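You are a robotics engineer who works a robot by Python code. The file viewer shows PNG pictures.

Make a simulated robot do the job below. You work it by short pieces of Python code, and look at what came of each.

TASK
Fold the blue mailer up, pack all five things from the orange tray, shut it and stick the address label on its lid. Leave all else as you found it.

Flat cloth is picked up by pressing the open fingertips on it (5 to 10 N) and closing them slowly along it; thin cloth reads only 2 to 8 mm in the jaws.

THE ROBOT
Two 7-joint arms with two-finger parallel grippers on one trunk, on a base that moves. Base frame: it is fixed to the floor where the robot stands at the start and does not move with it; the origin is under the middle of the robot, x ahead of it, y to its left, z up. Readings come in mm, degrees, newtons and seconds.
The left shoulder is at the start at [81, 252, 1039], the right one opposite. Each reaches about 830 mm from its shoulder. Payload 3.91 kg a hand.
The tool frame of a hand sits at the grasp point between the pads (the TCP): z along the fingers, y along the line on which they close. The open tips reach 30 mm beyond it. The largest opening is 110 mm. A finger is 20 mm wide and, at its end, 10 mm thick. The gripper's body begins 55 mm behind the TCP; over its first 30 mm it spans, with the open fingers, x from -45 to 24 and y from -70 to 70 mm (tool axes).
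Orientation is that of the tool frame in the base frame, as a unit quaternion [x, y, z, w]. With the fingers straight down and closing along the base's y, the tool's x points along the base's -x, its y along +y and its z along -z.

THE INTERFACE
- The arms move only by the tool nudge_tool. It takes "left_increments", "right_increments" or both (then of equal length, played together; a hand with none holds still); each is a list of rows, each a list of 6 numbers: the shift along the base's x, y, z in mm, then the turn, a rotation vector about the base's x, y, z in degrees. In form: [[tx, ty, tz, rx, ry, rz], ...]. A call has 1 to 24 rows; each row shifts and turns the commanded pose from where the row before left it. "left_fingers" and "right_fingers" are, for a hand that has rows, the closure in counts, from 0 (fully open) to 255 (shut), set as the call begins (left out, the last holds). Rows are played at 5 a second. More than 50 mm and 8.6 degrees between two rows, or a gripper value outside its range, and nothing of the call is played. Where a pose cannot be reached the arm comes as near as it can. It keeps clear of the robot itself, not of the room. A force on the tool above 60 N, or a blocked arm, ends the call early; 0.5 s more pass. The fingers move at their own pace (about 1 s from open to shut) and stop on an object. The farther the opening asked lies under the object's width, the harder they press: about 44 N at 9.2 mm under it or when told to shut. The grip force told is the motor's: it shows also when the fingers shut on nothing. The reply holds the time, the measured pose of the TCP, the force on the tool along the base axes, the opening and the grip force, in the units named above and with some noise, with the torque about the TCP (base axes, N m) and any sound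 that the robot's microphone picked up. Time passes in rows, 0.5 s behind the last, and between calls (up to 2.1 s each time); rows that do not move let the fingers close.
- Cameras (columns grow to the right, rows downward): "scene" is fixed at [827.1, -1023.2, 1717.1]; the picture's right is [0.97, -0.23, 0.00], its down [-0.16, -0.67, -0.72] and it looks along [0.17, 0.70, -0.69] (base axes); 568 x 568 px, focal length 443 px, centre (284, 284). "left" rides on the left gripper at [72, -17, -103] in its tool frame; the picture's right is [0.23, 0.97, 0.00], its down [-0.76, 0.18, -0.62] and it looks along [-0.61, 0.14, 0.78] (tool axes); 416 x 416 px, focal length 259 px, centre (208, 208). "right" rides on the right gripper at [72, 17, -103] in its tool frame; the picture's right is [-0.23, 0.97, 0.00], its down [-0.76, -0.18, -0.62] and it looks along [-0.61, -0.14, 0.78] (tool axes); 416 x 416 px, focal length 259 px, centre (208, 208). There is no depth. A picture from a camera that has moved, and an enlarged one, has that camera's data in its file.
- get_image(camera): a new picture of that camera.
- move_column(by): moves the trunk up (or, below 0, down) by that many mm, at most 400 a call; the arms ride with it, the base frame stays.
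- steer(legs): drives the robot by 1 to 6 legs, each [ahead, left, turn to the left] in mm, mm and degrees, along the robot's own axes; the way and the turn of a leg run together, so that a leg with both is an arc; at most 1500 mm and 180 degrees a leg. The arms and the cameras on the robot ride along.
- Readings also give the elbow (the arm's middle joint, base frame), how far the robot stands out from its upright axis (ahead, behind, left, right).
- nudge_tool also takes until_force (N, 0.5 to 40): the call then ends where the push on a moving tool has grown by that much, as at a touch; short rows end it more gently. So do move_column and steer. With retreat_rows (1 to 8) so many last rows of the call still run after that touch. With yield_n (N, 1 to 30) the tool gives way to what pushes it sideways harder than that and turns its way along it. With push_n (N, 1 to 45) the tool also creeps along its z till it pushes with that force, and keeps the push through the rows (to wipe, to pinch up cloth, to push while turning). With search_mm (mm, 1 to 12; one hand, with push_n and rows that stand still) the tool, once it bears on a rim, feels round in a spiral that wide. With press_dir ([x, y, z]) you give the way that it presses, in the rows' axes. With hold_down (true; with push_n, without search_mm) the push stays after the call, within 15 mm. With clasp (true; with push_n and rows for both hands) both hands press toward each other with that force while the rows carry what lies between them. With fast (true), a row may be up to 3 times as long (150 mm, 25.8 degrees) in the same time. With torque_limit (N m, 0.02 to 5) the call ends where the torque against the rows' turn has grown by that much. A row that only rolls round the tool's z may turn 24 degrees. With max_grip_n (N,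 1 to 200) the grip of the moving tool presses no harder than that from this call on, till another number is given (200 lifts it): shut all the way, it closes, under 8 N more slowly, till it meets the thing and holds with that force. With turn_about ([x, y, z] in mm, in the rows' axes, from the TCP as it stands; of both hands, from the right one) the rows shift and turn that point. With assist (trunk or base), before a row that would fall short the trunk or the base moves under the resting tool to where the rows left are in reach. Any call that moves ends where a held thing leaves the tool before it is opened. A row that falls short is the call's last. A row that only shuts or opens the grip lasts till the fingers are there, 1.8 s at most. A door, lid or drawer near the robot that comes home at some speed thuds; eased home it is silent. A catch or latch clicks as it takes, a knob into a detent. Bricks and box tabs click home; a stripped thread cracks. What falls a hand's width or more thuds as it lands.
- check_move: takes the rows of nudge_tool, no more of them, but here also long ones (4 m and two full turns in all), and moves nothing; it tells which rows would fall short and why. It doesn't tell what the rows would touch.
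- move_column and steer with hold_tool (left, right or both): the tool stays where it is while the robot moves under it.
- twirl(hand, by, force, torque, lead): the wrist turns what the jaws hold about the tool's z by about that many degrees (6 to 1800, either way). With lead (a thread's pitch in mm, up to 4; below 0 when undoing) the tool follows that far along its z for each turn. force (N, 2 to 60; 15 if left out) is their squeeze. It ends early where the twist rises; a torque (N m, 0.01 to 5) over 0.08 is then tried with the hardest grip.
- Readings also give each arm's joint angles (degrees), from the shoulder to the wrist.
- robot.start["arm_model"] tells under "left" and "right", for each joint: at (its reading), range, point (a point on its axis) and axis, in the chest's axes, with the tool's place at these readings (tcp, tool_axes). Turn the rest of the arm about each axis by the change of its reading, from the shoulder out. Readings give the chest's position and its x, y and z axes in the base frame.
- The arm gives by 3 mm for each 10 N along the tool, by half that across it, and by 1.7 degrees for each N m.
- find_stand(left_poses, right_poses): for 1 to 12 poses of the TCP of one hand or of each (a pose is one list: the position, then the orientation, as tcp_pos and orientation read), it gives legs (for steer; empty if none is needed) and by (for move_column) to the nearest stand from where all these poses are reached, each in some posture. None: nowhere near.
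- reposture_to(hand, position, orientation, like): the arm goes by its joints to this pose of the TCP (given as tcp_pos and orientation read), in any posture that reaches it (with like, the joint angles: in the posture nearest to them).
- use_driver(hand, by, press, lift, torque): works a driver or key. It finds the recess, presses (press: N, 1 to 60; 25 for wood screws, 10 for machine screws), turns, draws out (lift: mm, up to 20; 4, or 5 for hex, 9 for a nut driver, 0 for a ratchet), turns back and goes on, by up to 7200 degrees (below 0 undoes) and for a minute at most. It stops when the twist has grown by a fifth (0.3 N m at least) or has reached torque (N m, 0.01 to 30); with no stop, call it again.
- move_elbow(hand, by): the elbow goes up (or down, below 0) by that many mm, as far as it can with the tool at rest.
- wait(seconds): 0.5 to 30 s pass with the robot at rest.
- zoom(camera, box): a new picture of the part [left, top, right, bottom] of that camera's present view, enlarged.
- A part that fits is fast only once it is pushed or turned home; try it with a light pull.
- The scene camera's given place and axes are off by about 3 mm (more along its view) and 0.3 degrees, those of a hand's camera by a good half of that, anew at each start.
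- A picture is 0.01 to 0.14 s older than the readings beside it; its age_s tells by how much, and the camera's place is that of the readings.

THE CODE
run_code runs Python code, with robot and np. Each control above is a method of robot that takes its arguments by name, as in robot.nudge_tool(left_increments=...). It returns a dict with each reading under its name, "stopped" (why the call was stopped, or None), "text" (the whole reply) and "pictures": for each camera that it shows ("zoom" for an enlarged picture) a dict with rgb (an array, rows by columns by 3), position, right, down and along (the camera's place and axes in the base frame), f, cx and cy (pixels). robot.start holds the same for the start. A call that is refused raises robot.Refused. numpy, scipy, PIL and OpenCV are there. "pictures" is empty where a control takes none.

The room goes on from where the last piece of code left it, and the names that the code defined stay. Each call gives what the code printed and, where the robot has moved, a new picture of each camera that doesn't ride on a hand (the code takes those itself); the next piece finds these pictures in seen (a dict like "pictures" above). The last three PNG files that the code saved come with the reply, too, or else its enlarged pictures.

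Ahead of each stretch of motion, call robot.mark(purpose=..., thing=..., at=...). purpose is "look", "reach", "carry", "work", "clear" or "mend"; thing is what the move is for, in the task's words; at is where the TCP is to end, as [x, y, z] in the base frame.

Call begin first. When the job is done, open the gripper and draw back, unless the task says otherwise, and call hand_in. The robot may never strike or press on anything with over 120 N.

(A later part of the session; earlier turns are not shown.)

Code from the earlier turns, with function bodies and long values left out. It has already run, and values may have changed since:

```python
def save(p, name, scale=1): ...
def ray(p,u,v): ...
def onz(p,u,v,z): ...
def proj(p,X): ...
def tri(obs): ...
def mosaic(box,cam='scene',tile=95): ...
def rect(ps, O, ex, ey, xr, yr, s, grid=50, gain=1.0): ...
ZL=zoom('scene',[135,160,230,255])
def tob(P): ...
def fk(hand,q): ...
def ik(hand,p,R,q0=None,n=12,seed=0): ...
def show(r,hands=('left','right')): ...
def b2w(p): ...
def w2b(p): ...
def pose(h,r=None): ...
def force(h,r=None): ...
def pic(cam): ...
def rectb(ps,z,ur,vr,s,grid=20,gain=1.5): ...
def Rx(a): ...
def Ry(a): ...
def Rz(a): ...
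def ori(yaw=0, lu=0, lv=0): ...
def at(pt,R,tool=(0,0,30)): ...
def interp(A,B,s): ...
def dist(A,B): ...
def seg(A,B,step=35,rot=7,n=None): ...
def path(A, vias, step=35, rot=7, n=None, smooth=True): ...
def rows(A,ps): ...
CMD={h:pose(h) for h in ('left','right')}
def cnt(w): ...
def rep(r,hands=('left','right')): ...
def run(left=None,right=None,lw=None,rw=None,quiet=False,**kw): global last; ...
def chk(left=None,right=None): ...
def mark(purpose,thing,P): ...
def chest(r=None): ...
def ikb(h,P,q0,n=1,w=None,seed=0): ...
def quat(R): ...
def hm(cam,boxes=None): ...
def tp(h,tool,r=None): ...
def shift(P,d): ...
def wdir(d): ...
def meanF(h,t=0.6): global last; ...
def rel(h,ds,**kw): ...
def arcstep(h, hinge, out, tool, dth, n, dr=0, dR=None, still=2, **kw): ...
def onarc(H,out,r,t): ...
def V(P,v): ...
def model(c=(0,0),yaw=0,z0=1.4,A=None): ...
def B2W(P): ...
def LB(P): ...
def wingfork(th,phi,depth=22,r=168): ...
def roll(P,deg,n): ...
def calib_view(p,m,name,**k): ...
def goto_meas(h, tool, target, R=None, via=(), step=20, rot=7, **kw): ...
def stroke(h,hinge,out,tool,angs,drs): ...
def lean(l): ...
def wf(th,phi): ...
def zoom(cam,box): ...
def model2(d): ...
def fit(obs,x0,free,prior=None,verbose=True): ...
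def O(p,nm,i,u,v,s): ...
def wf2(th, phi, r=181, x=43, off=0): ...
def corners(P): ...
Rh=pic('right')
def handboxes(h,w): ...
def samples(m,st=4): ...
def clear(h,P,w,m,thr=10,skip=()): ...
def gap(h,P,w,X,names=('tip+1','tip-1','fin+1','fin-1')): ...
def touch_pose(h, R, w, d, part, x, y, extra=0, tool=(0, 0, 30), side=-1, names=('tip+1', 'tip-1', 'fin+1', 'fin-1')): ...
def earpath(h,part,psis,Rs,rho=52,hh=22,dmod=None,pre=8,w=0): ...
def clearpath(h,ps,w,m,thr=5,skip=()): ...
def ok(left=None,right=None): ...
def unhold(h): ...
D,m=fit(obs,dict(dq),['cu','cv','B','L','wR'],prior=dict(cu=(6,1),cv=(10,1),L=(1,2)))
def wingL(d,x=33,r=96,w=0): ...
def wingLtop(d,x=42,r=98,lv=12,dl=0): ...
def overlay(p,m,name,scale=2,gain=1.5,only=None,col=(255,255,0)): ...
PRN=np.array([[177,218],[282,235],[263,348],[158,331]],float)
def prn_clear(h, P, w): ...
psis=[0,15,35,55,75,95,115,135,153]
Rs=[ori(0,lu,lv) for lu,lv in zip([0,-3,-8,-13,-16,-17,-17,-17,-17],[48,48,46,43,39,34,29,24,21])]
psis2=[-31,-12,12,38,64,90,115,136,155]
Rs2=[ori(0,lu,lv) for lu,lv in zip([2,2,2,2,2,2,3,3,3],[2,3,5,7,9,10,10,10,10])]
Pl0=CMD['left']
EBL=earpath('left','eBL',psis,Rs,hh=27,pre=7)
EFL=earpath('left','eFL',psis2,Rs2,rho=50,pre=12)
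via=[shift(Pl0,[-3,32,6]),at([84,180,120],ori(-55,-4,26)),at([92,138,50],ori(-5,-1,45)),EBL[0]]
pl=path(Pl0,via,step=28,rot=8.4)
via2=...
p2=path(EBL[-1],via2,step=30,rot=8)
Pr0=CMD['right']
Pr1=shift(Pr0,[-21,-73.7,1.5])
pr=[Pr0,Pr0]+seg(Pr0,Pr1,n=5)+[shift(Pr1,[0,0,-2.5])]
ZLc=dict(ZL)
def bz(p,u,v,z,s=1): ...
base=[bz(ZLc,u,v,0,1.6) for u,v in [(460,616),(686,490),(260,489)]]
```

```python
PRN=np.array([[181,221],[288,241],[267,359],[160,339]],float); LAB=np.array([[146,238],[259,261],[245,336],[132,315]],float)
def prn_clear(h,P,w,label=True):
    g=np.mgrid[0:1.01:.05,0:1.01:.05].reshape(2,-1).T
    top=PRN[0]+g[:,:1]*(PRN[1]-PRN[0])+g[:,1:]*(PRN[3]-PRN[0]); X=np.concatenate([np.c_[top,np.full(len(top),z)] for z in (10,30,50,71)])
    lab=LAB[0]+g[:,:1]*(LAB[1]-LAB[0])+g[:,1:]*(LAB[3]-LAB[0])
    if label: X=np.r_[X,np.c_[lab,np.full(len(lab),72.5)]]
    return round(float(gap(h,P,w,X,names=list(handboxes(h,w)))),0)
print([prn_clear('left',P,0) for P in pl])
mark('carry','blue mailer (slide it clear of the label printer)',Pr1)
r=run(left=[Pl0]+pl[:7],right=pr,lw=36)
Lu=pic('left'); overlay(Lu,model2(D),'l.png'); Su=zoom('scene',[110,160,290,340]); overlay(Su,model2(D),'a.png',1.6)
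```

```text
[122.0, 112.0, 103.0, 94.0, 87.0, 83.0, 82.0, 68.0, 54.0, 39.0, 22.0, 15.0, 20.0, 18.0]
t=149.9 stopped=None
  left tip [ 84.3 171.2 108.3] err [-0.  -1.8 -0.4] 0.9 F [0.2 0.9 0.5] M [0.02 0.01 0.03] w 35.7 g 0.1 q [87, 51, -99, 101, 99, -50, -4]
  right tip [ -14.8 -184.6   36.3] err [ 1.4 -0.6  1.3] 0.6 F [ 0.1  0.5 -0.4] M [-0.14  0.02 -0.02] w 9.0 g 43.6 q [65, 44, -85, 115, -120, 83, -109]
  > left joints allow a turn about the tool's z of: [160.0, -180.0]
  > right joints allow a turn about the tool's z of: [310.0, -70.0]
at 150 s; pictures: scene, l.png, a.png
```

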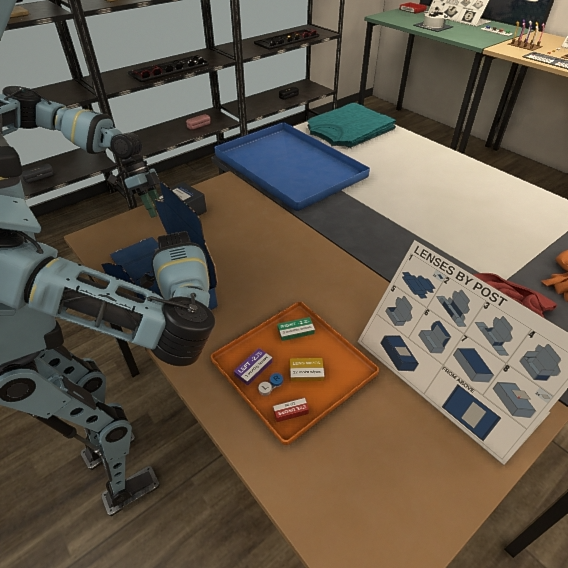

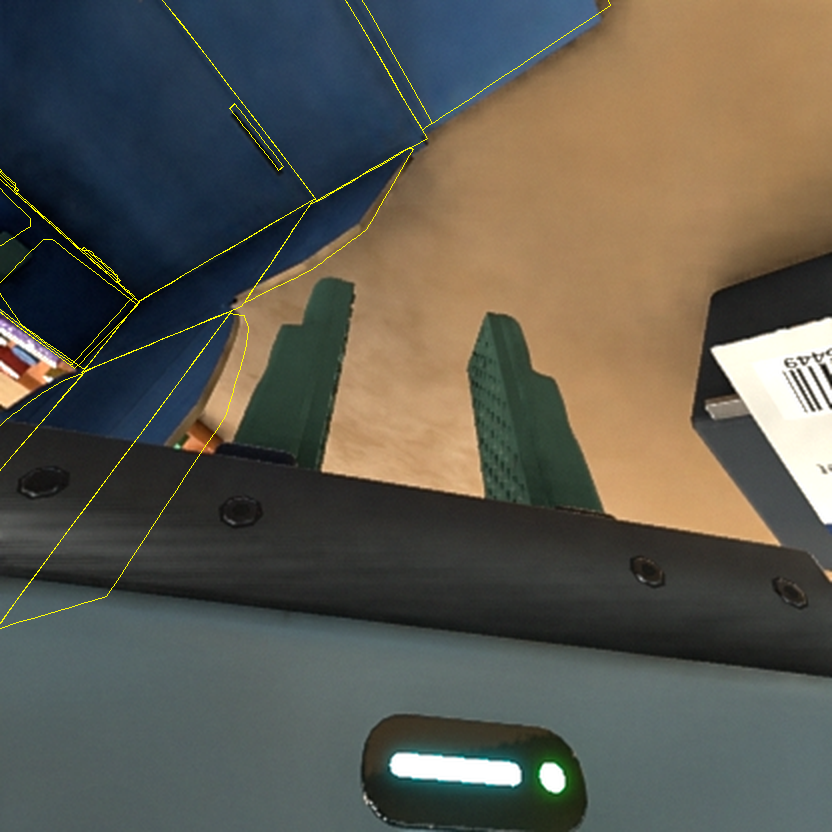

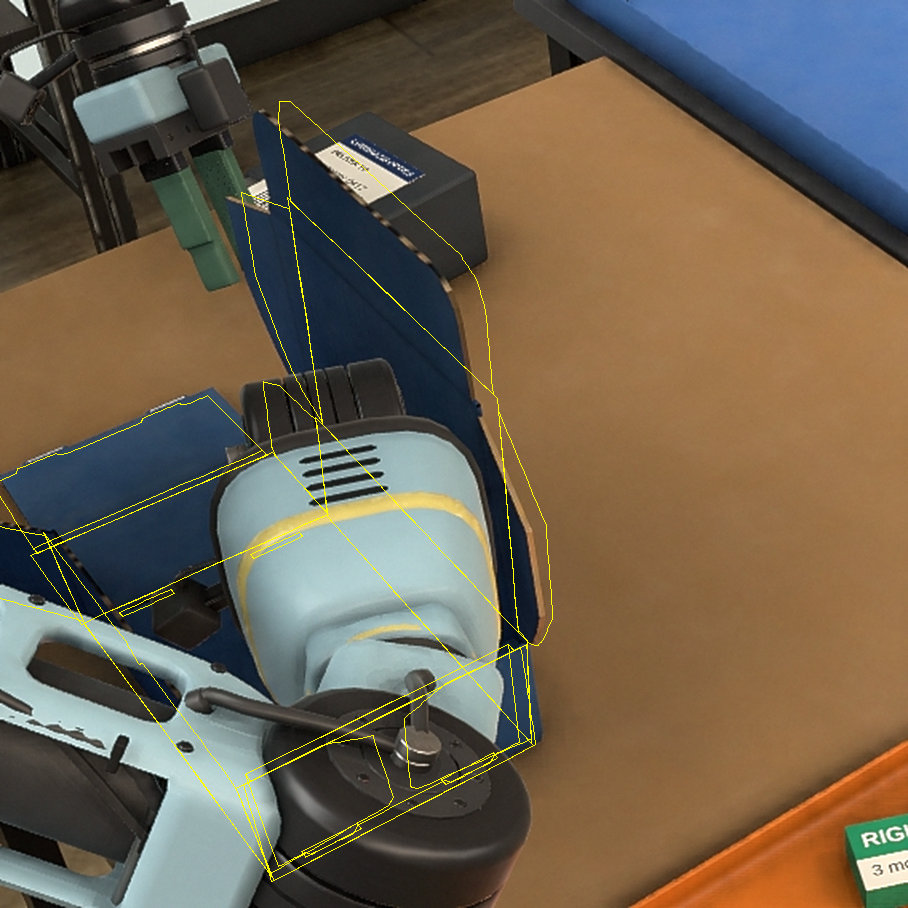

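```python
print(D)
print(pose('left'), pose('right'))
p=pic('scene'); save(p,'s.png',2)
pl_=pic('left'); save(pl_,'l.png',2)
pr_=pic('right'); save(pr_,'r.png',2)
```

```text
{'cu': -15, 'cv': -65, 'yaw': 0, 'z0': 1.4, 'F': 86, 'B': 85, 'L': 2, 'wR': 12.121758519129532, 'eFL': -31, 'eFR': 90, 'eBR': 90, 'roll': 0, 'pitch': 0, 'sR': 90, 'tR': 90, 'iR': 90, 'eBL': 0}
(array([ 83.39327841, 185.89401762, 134.5       ]), array([[-0.68425291,  0.72860088,  0.03063856],
       [ 0.62562719,  0.60809659, -0.48868103],
       [-0.37468463, -0.3152131 , -0.87192438]])) (array([ -14.64076493, -184.80640906,   66.3       ]), array([[-0.99997765, -0.00126116, -0.00656578],
       [-0.00131071,  0.99997065,  0.00754855],
       [ 0.00655606,  0.00755699, -0.99994995]]))
at 150 s; pictures: s.png, l.png, r.png
```

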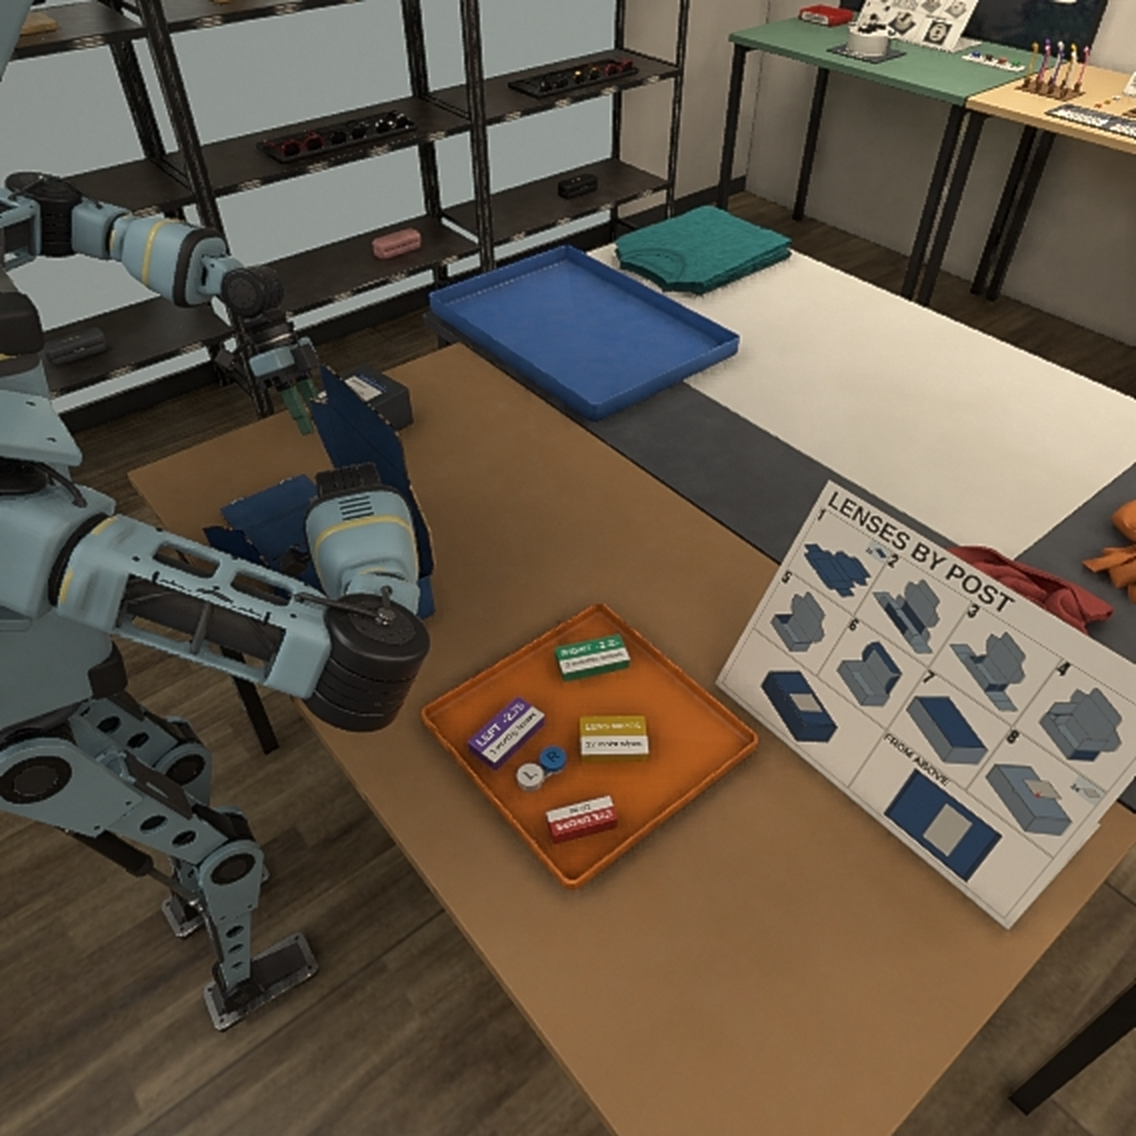

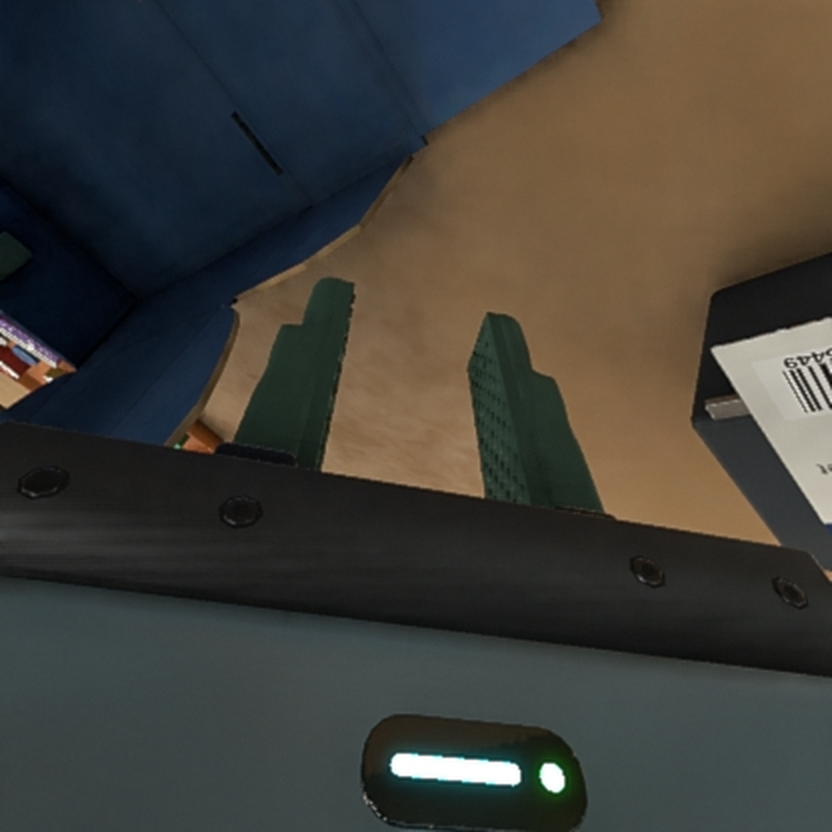

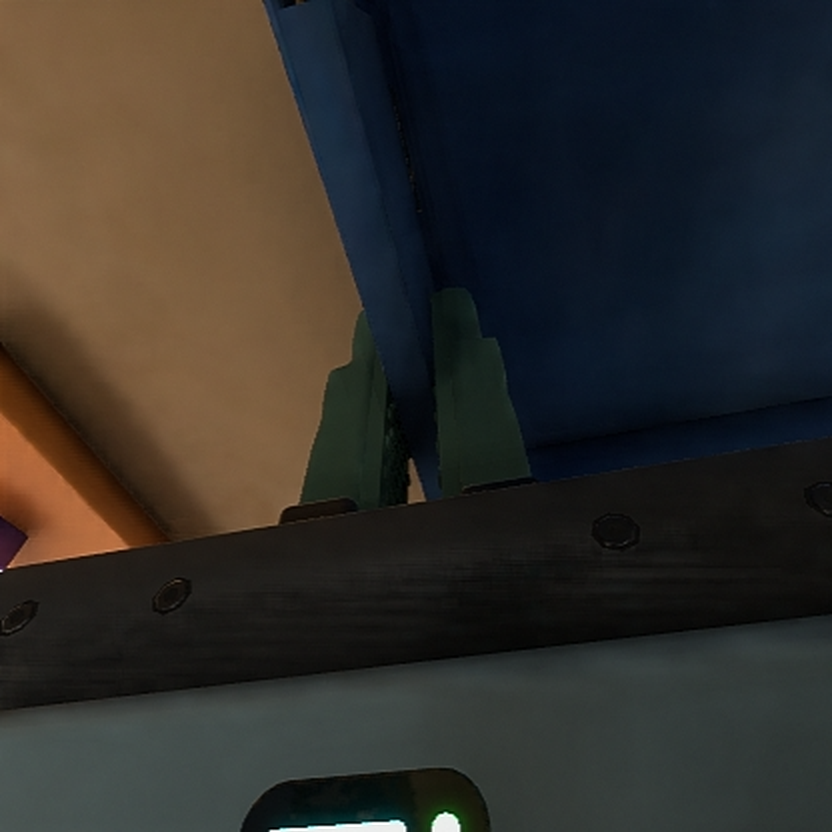

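```python
D['L']=6
m=model2(D)
print('pl'); 
for P in pl[7:]: print((P[0]+30*P[1][:,2]).round(), clear('left',P,0,m,thr=8))
print('EBL')
for P in EBL: print((P[0]+30*P[1][:,2]).round(), P[1][:,2].round(2),P[1][:,0].round(2), clear('left',P,0,m,thr=8,skip=('eBL',)))
print('p2')
for P in p2: print((P[0]+30*P[1][:,2]).round(), P[1][:,2].round(2),P[1][:,0].round(2), clear('left',P,0,m,thr=8,skip=('eBL',)))
print('EFL')
for P in EFL: print((P[0]+30*P[1][:,2]).round(), P[1][:,2].round(2),P[1][:,0].round(2), clear('left',P,0,m,thr=8,skip=('eFL',)))
overlay(pl_,m,'l.png',2,2.0)
z=zoom('scene',(80,160,250,330)); overlay(z,m,'s.png',1.5,1.8)
```

```text
pl
[ 86. 167.  98.] []
[ 87. 161.  88.] []
[ 88. 154.  77.] []
[ 89. 148.  67.] []
[ 91. 142.  57.] []
[ 91. 129.  43.] []
[ 90. 108.  26.] [(7.1, 'fin-1', 'eBL')]
EBL
[ 90. 108.  26.] [ 0.   -0.74 -0.67] [-1.  0.  0.] []
[ 67. 110.  28.] [ 0.05 -0.74 -0.67] [-1.   -0.04 -0.04] []
[ 50. 108.  30.] [ 0.14 -0.71 -0.69] [-0.99 -0.1  -0.1 ] []
[33. 99. 31.] [ 0.22 -0.66 -0.71] [-0.97 -0.15 -0.16] []
[21. 84. 32.] [ 0.28 -0.6  -0.75] [-0.96 -0.17 -0.21] []
[14. 64. 33.] [ 0.29 -0.53 -0.79] [-0.96 -0.16 -0.24] []
[14. 46. 33.] [ 0.29 -0.46 -0.84] [-0.96 -0.14 -0.26] []
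[20. 30. 32.] [ 0.29 -0.39 -0.87] [-0.96 -0.12 -0.27] []
[31. 17. 31.] [ 0.29 -0.34 -0.89] [-0.96 -0.1  -0.27] []
p2
[ 8. 37. 35.] [ 0.23 -0.32 -0.92] [-0.97 -0.08 -0.22] []
[-3. 65. 35.] [ 0.18 -0.29 -0.94] [-0.98 -0.05 -0.17] []
[-17.  92.  34.] [ 0.13 -0.25 -0.96] [-0.99 -0.03 -0.13] []
[-40. 114.  31.] [ 0.08 -0.21 -0.98] [-1.   -0.02 -0.08] []
[-63. 135.  29.] [ 0.03 -0.16 -0.99] [-1.   -0.01 -0.03] []
[-91. 148.  27.] [-0.01 -0.12 -0.99] [-1.    0.    0.01] []
[-120.  153.   26.] [-0.04 -0.08 -1.  ] [-1.    0.    0.04] []
[-149.  150.   25.] [-0.05 -0.05 -1.  ] [-1.    0.    0.05] []
[-172.  133.   25.] [-0.05 -0.04 -1.  ] [-1.    0.    0.05] []
[-167.  106.   22.] [-0.04 -0.03 -1.  ] [-1.    0.    0.04] []
[-153.   81.   19.] [-0.03 -0.03 -1.  ] [-1.    0.    0.03] []
EFL
[-153.   81.   19.] [-0.03 -0.03 -1.  ] [-1.    0.    0.03] []
[-127.  101.   21.] [-0.03 -0.05 -1.  ] [-1.    0.    0.03] []
[-105.  110.   23.] [-0.03 -0.09 -1.  ] [-1.    0.    0.03] []
[-82. 109.  24.] [-0.03 -0.12 -0.99] [-1.    0.    0.03] []
[-59.  95.  26.] [-0.03 -0.16 -0.99] [-1.    0.01  0.03] []
[-46.  70.  27.] [-0.03 -0.17 -0.98] [-1.    0.01  0.03] []
[-44.  50.  27.] [-0.05 -0.17 -0.98] [-1.    0.01  0.05] []
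[-50.  32.  27.] [-0.05 -0.17 -0.98] [-1.    0.01  0.05] []
[-61.  18.  26.] [-0.05 -0.17 -0.98] [-1.    0.01  0.05] []
at 150 s; pictures: l.png, s.png
```

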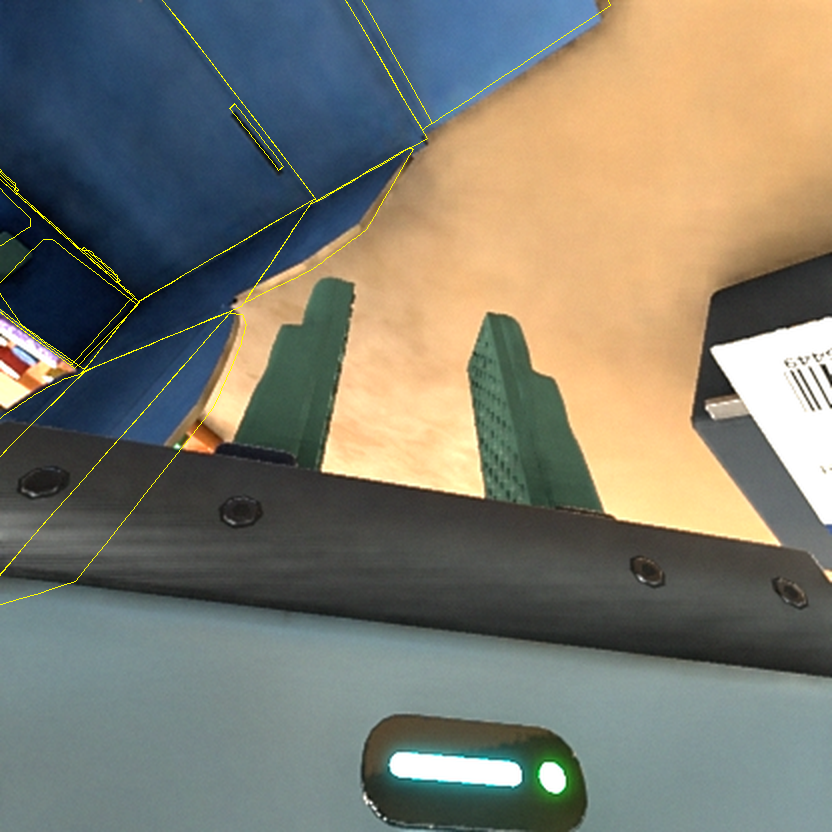

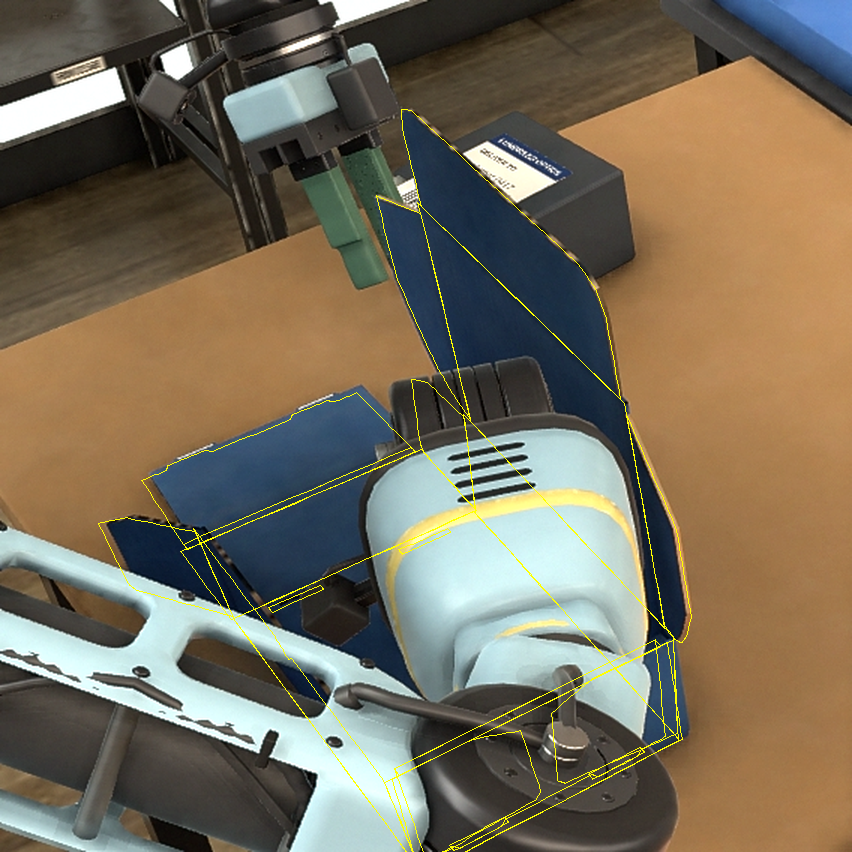

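```python
pp=pl[7:]+EBL[1:]+[EBL[-1]]*2
print([prn_clear('left',P,0) for P in pp])
if ok(left=pp):
    mark('work','left back ear of the mailer',EBL[-1])
    r=run(left=pp,lw=0)
    rep(r,('right',))
    pl_=pic('left'); overlay(pl_,model2(dict(D,eBL=153)),'l.png',2,2.0)
    z=zoom('scene',(80,160,250,330)); overlay(z,model2(dict(D,eBL=153)),'s.png',1.5,1.8)
```

```text
[68.0, 54.0, 39.0, 22.0, 15.0, 20.0, 18.0, 42.0, 71.0, 100.0, 126.0, 146.0, 157.0, 165.0, 169.0, 169.0, 169.0]
t=154.0 stopped=None
  left tip [31.8 14.3 29.5] err [ 1.  -1.9 -2. ] 0.9 F [-1.3 -0.2  0.7] M [ 0.01 -0.    0.  ] w 0.0 g 34.0 q [70, 30, -96, 109, 41, -58, 94]
  > left_mean force: [-0.46, 0.08, -0.07]
  > right_mean force: [0.84, -0.03, -0.92]
  > left joints allow a turn about the tool's z of: [320.0, -140.0]
t=154.0 stopped=None
  right tip [ -14.3 -184.8   35.1] err [ 2.  -0.9  0.1] 0.8 F [ 0.5 -0.4 -0.5] M [-0.26  0.02 -0.13] w 9.0 g 43.6 q [65, 44, -85, 115, -120, 83, -109]
  > left_mean force: [-0.46, 0.08, -0.07]
  > right_mean force: [0.84, -0.03, -0.92]
  > left joints allow a turn about the tool's z of: [320.0, -140.0]
at 154 s; pictures: scene, l.png, s.png
```

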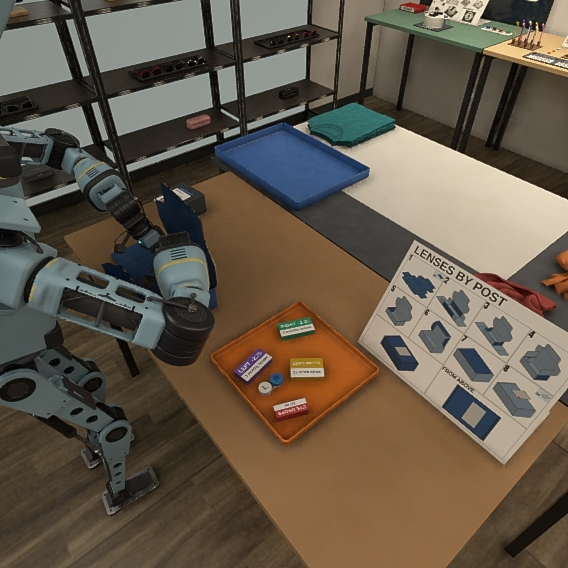

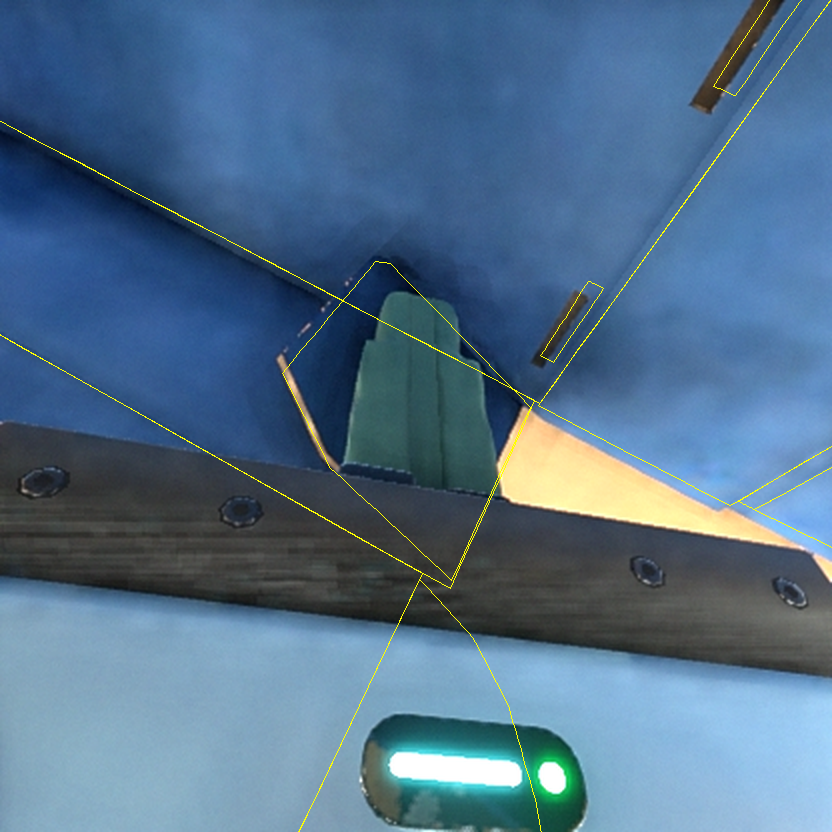

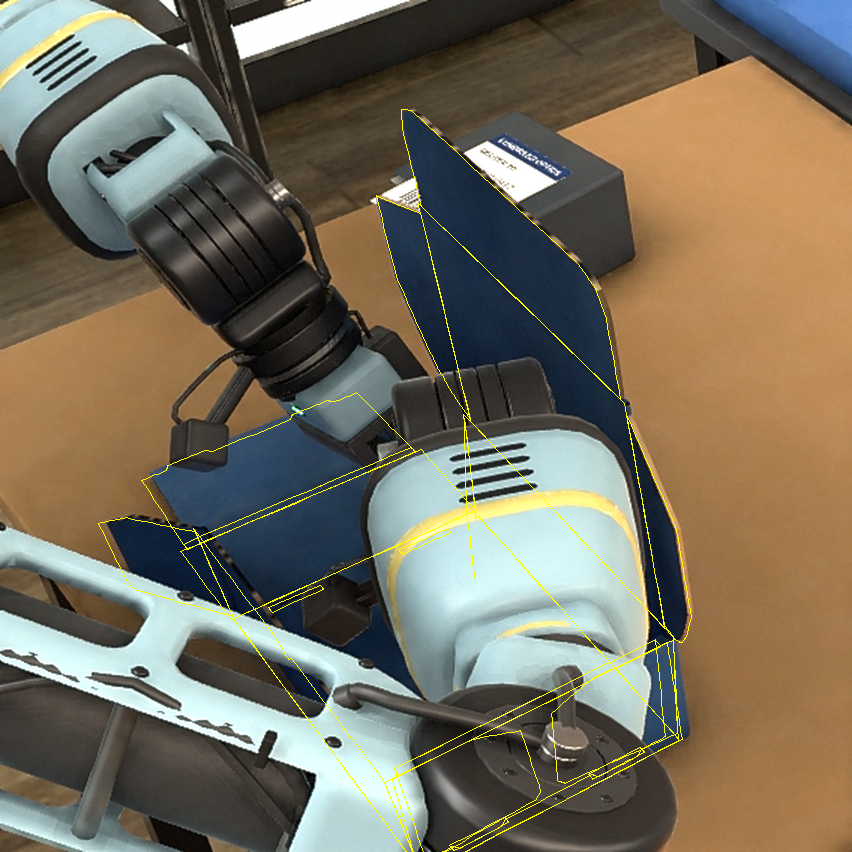

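```python
if ok(left=p2+EFL[1:]):
    mark('reach','left front ear of the mailer',p2[-1])
    r=run(left=p2[:-1])
    pl_=pic('left'); overlay(pl_,model2(dict(D,eBL=80)),'l.png',2,2.0)
    z=zoom('scene',(80,160,250,330)); overlay(z,model2(dict(D,eBL=80)),'s.png',1.5,1.8)
    pr_=pic('right'); overlay(pr_,model2(dict(D,eBL=80)),'r.png',2,2.0)
```

```text
t=156.5 stopped=None
  left tip [-168.1  104.9   22.2] err [-0.6 -0.6 -0.2] 1.0 F [ 0.4  0.1 -0.3] M [-0.02 -0.02 -0.02] w 0.0 g 33.4 q [68, 34, -106, 132, 49, -81, 104]
  > left joints allow a turn about the tool's z of: [310.0, -110.0]
at 156 s; pictures: scene, l.png, s.png, r.png
```

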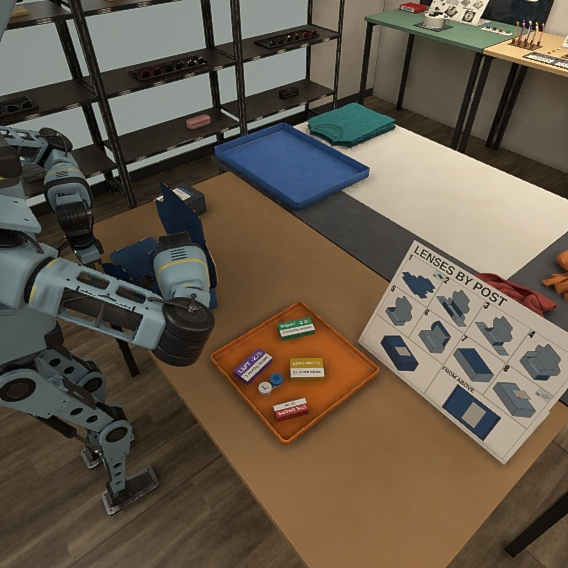

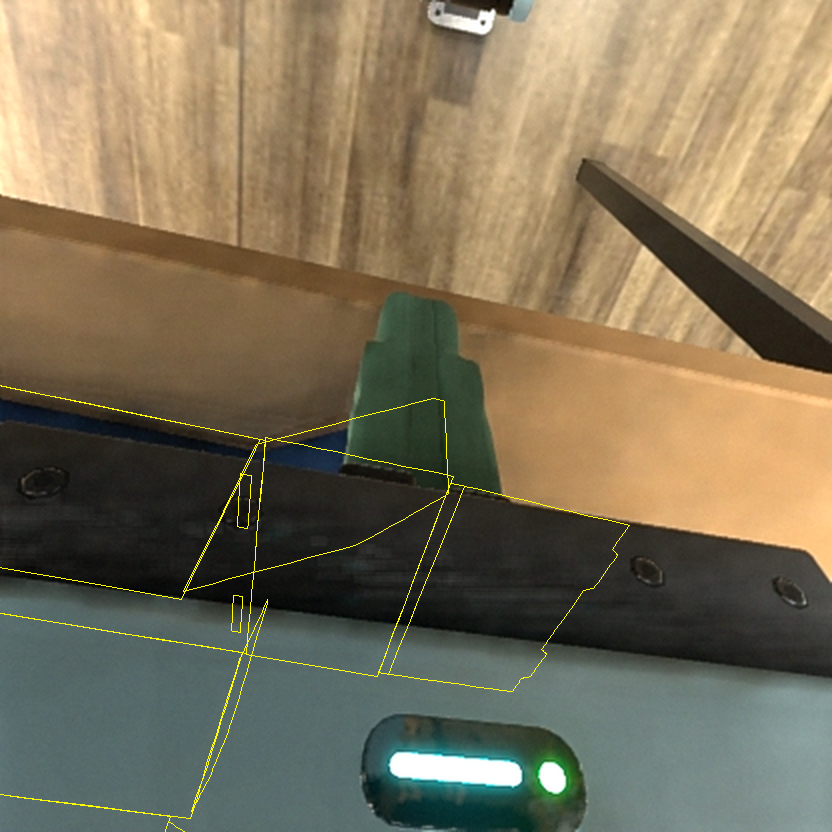

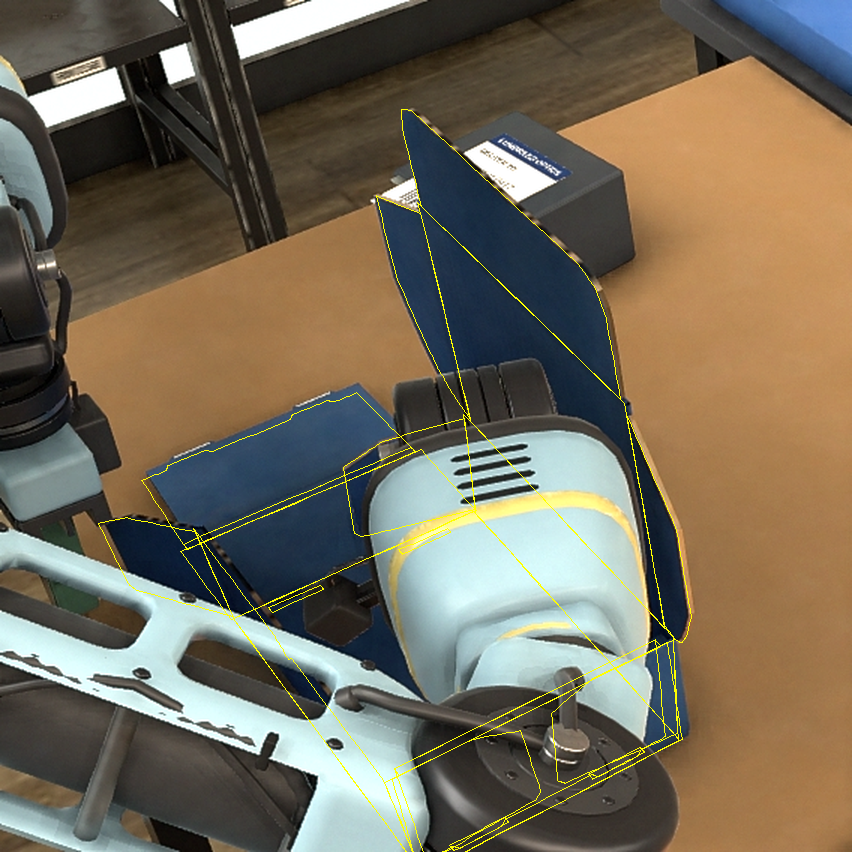

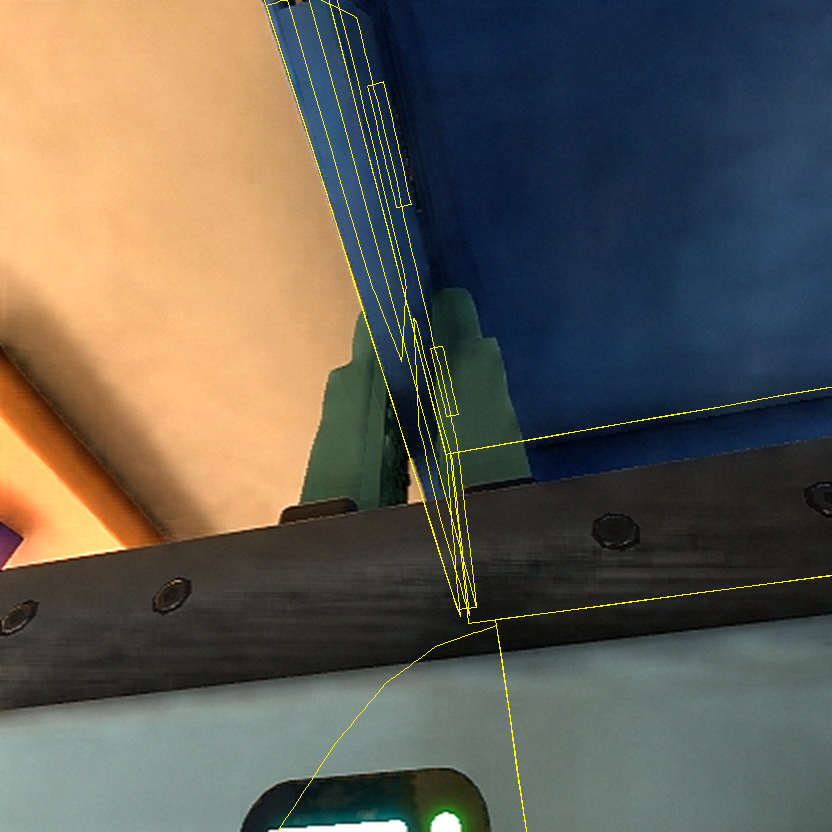

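```python
D['eBL']=80
pp=[p2[-1]]+EFL[1:]+[EFL[-1]]*2
mark('work','left front ear of the mailer',EFL[-1])
r=run(left=pp)
rep(r,('right',))
pl_=pic('left'); overlay(pl_,model2(dict(D,eFL=155)),'l.png',2,2.0)
z=zoom('scene',(80,160,250,330)); overlay(z,model2(dict(D,eFL=155)),'s.png',1.5,1.8)
```

```text
t=158.7 stopped=None
  left tip [-58.3  16.7  24.9] err [ 2.6 -0.7 -1. ] 0.7 F [0.2 1.3 0.7] M [ 0.04 -0.02 -0.02] w 0.0 g 34.0 q [73, 24, -99, 110, 63, -70, 90]
  > left_mean force: [0.03, 0.82, -0.59]
  > right_mean force: [0.05, -0.94, -1.13]
  > left joints allow a turn about the tool's z of: [280.0, -130.0]
t=158.7 stopped=None
  right tip [ -15.5 -185.    35.5] err [ 0.9 -0.9  0.5] 1.0 F [-0.4 -1.  -1.7] M [-0.18  0.03  0.15] w 9.0 g 44.3 q [65, 44, -85, 115, -120, 83, -110]
  > left_mean force: [0.03, 0.82, -0.59]
  > right_mean force: [0.05, -0.94, -1.13]
  > left joints allow a turn about the tool's z of: [280.0, -130.0]
at 159 s; pictures: scene, l.png, s.png
```

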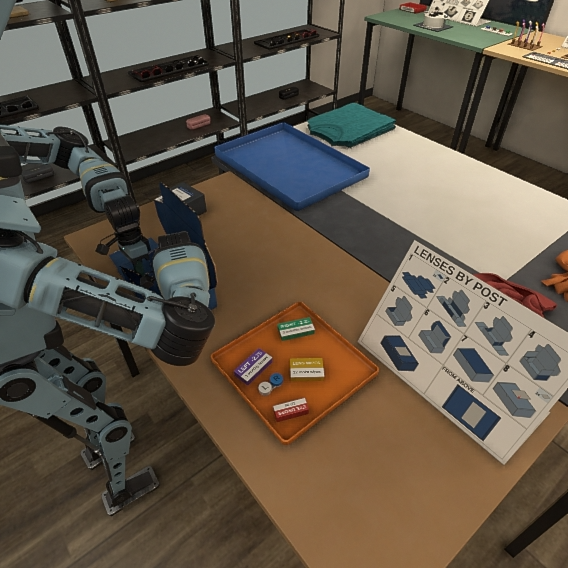

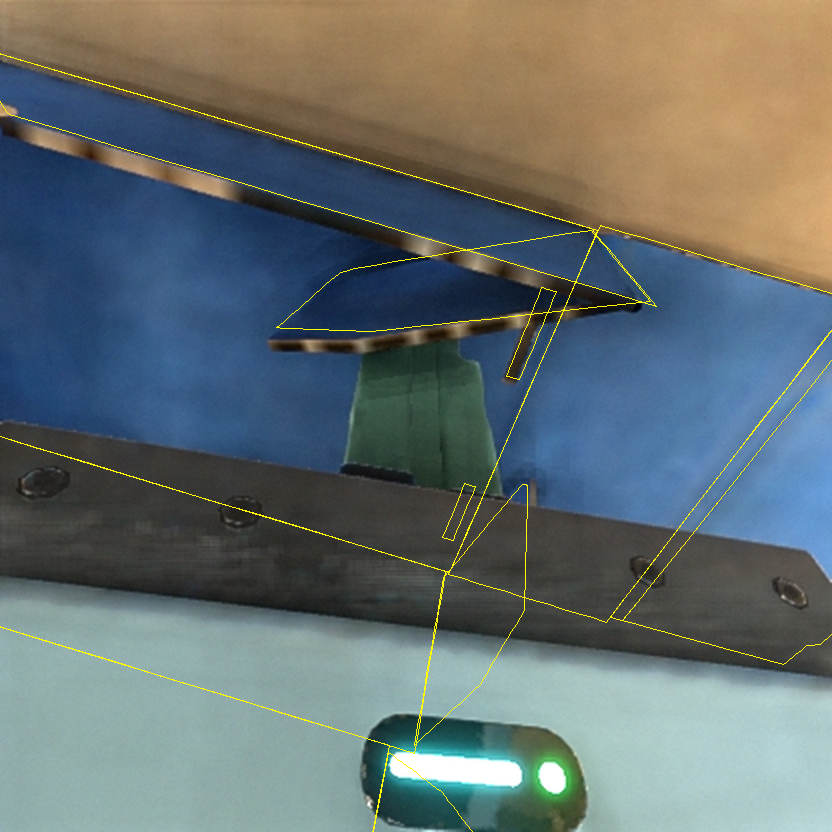

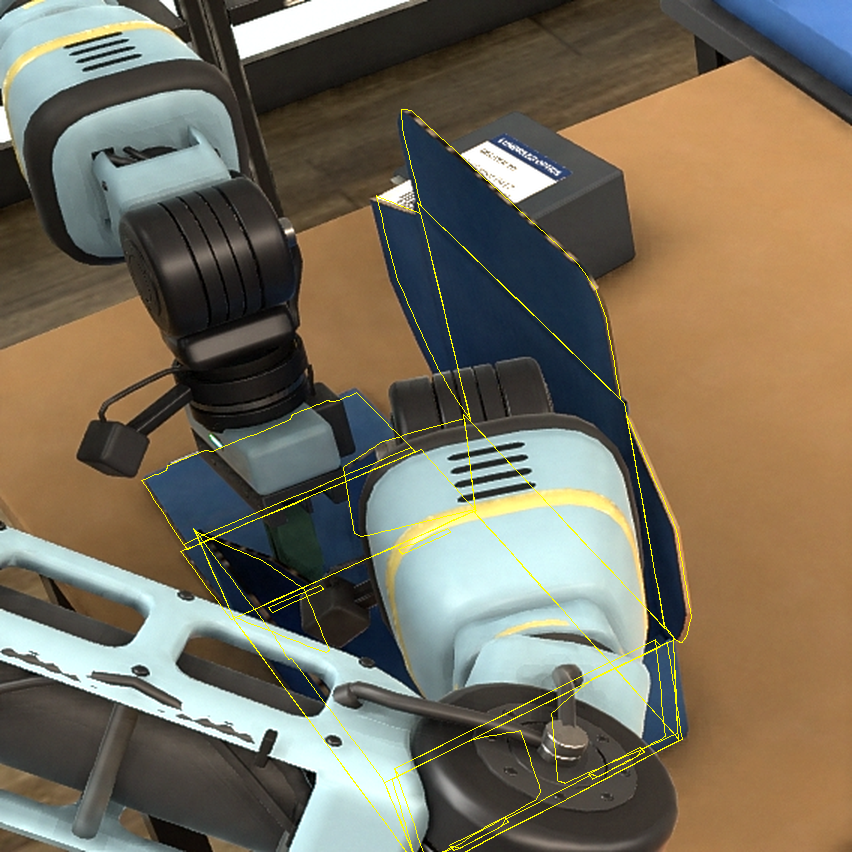

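```python
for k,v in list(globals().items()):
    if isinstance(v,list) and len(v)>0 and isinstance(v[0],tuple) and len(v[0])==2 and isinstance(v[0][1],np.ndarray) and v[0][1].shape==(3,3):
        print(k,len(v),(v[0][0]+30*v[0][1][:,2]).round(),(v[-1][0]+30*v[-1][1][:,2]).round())
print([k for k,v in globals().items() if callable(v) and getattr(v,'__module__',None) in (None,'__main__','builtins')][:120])
print(CMD['right'][0], CMD['right'][1].round(3))
```

```text
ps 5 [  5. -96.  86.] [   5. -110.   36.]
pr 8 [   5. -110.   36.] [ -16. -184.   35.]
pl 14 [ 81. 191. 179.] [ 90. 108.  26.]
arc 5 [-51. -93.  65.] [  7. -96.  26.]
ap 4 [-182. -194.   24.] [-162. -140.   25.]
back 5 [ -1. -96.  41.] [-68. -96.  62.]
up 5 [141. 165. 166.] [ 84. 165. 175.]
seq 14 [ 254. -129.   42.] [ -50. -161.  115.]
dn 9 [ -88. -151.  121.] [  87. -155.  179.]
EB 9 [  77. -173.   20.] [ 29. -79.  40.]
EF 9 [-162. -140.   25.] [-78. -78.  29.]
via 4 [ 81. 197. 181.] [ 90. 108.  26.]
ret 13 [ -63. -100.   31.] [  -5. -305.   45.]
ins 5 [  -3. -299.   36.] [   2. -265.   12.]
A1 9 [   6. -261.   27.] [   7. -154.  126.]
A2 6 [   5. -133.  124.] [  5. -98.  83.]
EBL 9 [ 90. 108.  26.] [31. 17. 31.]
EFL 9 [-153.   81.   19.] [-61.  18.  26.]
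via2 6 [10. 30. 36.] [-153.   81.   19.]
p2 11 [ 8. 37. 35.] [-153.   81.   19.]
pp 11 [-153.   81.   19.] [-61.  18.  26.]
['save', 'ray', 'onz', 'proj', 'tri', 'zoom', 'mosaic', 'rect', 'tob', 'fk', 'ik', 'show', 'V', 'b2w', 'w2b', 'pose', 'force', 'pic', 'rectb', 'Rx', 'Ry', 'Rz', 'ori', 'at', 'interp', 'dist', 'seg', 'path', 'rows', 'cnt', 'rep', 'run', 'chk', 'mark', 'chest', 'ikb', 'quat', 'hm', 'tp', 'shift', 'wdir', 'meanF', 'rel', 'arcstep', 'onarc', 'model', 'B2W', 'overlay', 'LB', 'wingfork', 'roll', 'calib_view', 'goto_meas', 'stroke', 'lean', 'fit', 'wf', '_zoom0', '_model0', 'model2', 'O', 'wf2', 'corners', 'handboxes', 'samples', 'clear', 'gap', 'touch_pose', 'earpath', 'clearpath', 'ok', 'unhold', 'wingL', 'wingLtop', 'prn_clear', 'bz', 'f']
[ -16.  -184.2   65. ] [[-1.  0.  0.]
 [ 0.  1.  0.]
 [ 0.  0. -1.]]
at 159 s; pictures: none, as the robot has not moved
```

```python
def tipv(P): return (P[0]+30*P[1][:,2])
for nm in ['ins','A1','A2']:
    print(nm)
    for P in globals()[nm]: 
        t=tipv(P); print('  ',t.round(),'mirror v',round(-54-t[1]),'lean',round(np.degrees(np.arctan2(P[1][1,2],-P[1][2,2]))))
```

```text
ins
   [  -3. -299.   36.] mirror v 245 lean 35
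   [  -1. -293.   26.] mirror v 239 lean 35
   [   2. -287.   17.] mirror v 233 lean 35
   [   2. -276.   13.] mirror v 222 lean 35
   [   2. -265.   12.] mirror v 211 lean 35
A1
   [   6. -261.   27.] mirror v 207 lean 35
   [   6. -254.   45.] mirror v 200 lean 35
   [   6. -242.   66.] mirror v 188 lean 34
   [   6. -226.   87.] mirror v 172 lean 31
   [   6. -214.  100.] mirror v 160 lean 26
   [   6. -202.  110.] mirror v 148 lean 20
   [   6. -182.  119.] mirror v 128 lean 13
   [   7. -167.  124.] mirror v 113 lean 7
   [   7. -154.  126.] mirror v 100 lean 3
A2
   [   5. -133.  124.] mirror v 79 lean 0
   [   5. -122.  120.] mirror v 68 lean 0
   [   5. -113.  114.] mirror v 59 lean 0
   [   5. -105.  105.] mirror v 51 lean 0
   [   5. -100.   94.] mirror v 46 lean 0
   [  5. -98.  83.] mirror v 44 lean 0
at 159 s; pictures: none, as the robot has not moved
```

```python
PR0=CMD['right']
piv=np.array([0,D['cv']-125.4,0.])
def rolled(P,a): return (piv+Rx(a)@(P[0]-piv),Rx(a)@P[1])
def Droll(d,a):
    c=piv+Rx(a)@(np.array([d['cu'],d['cv'],1.4])-piv); return dict(d,cu=c[0],cv=c[1],z0=c[2],roll=a)
vi=[at((-50,32,27),ori(0,2,10)),at((-44,50,28),ori(0,2,11)),at((-43,72,32),ori(0,1,13)),at((-40,100,42),ori(0,0,17)),at((-30,160,58),ori(0,0,26)),at((-18,222,62),ori(0,0,35)),at((-15,246,44),ori(0,0,35))]
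pl=path(CMD['left'],vi,step=32)
n=len(pl); an=np.clip((np.arange(n)-(n-6))/5,0,1)*5
pr=[rolled(PR0,a) for a in an]
for P,a in zip(pl,an): print(tipv(P).round(),a,clear('left',P,0,model2(Droll(dict(D,eFL=78),a)),thr=10,skip=('eFL',)))
if ok(left=pl,right=pr):
    mark('reach','left side panel of the mailer',at((-15,211,12),ori(0,0,35)))
    r=run(left=pl,right=pr)
    d=Droll(dict(D,eFL=78),5)
    pl_=pic('left'); overlay(pl_,model2(d),'l.png',2,2.0)
    z=zoom('scene',(80,160,250,330)); overlay(z,model2(d),'s.png',1.5,1.8)
```

```text
[-46.  45.  28.] 0.0 []
[-42.  75.  34.] 0.0 []
[-39. 104.  43.] 0.0 []
[-35. 132.  50.] 1.0 []
[-30. 161.  57.] 2.0 []
[-24. 190.  60.] 3.0 []
[-19. 219.  60.] 4.0 []
[-15. 246.  44.] 5.0 []
t=160.8 stopped=None
  left tip [-12.4 244.5  41.9] err [ 2.5 -1.2 -2.4] 0.8 F [-0.1 -0.2  0. ] M [-0.03 -0.01  0.05] w 0.0 g 34.6 q [67, 68, -92, 108, 103, -43, 24]
  right tip [ -15.  -187.5   35.7] err [ 1.4 -0.5  0.3] 0.9 F [-0.2  0.7 -1.7] M [-0.1   0.04  0.02] w 9.0 g 44.2 q [64, 48, -83, 116, -118, 78, -113]
  > left joints allow a turn about the tool's z of: [190.0, -150.0]
  > right joints allow a turn about the tool's z of: [320.0, -60.0]
at 161 s; pictures: scene, l.png, s.png
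```

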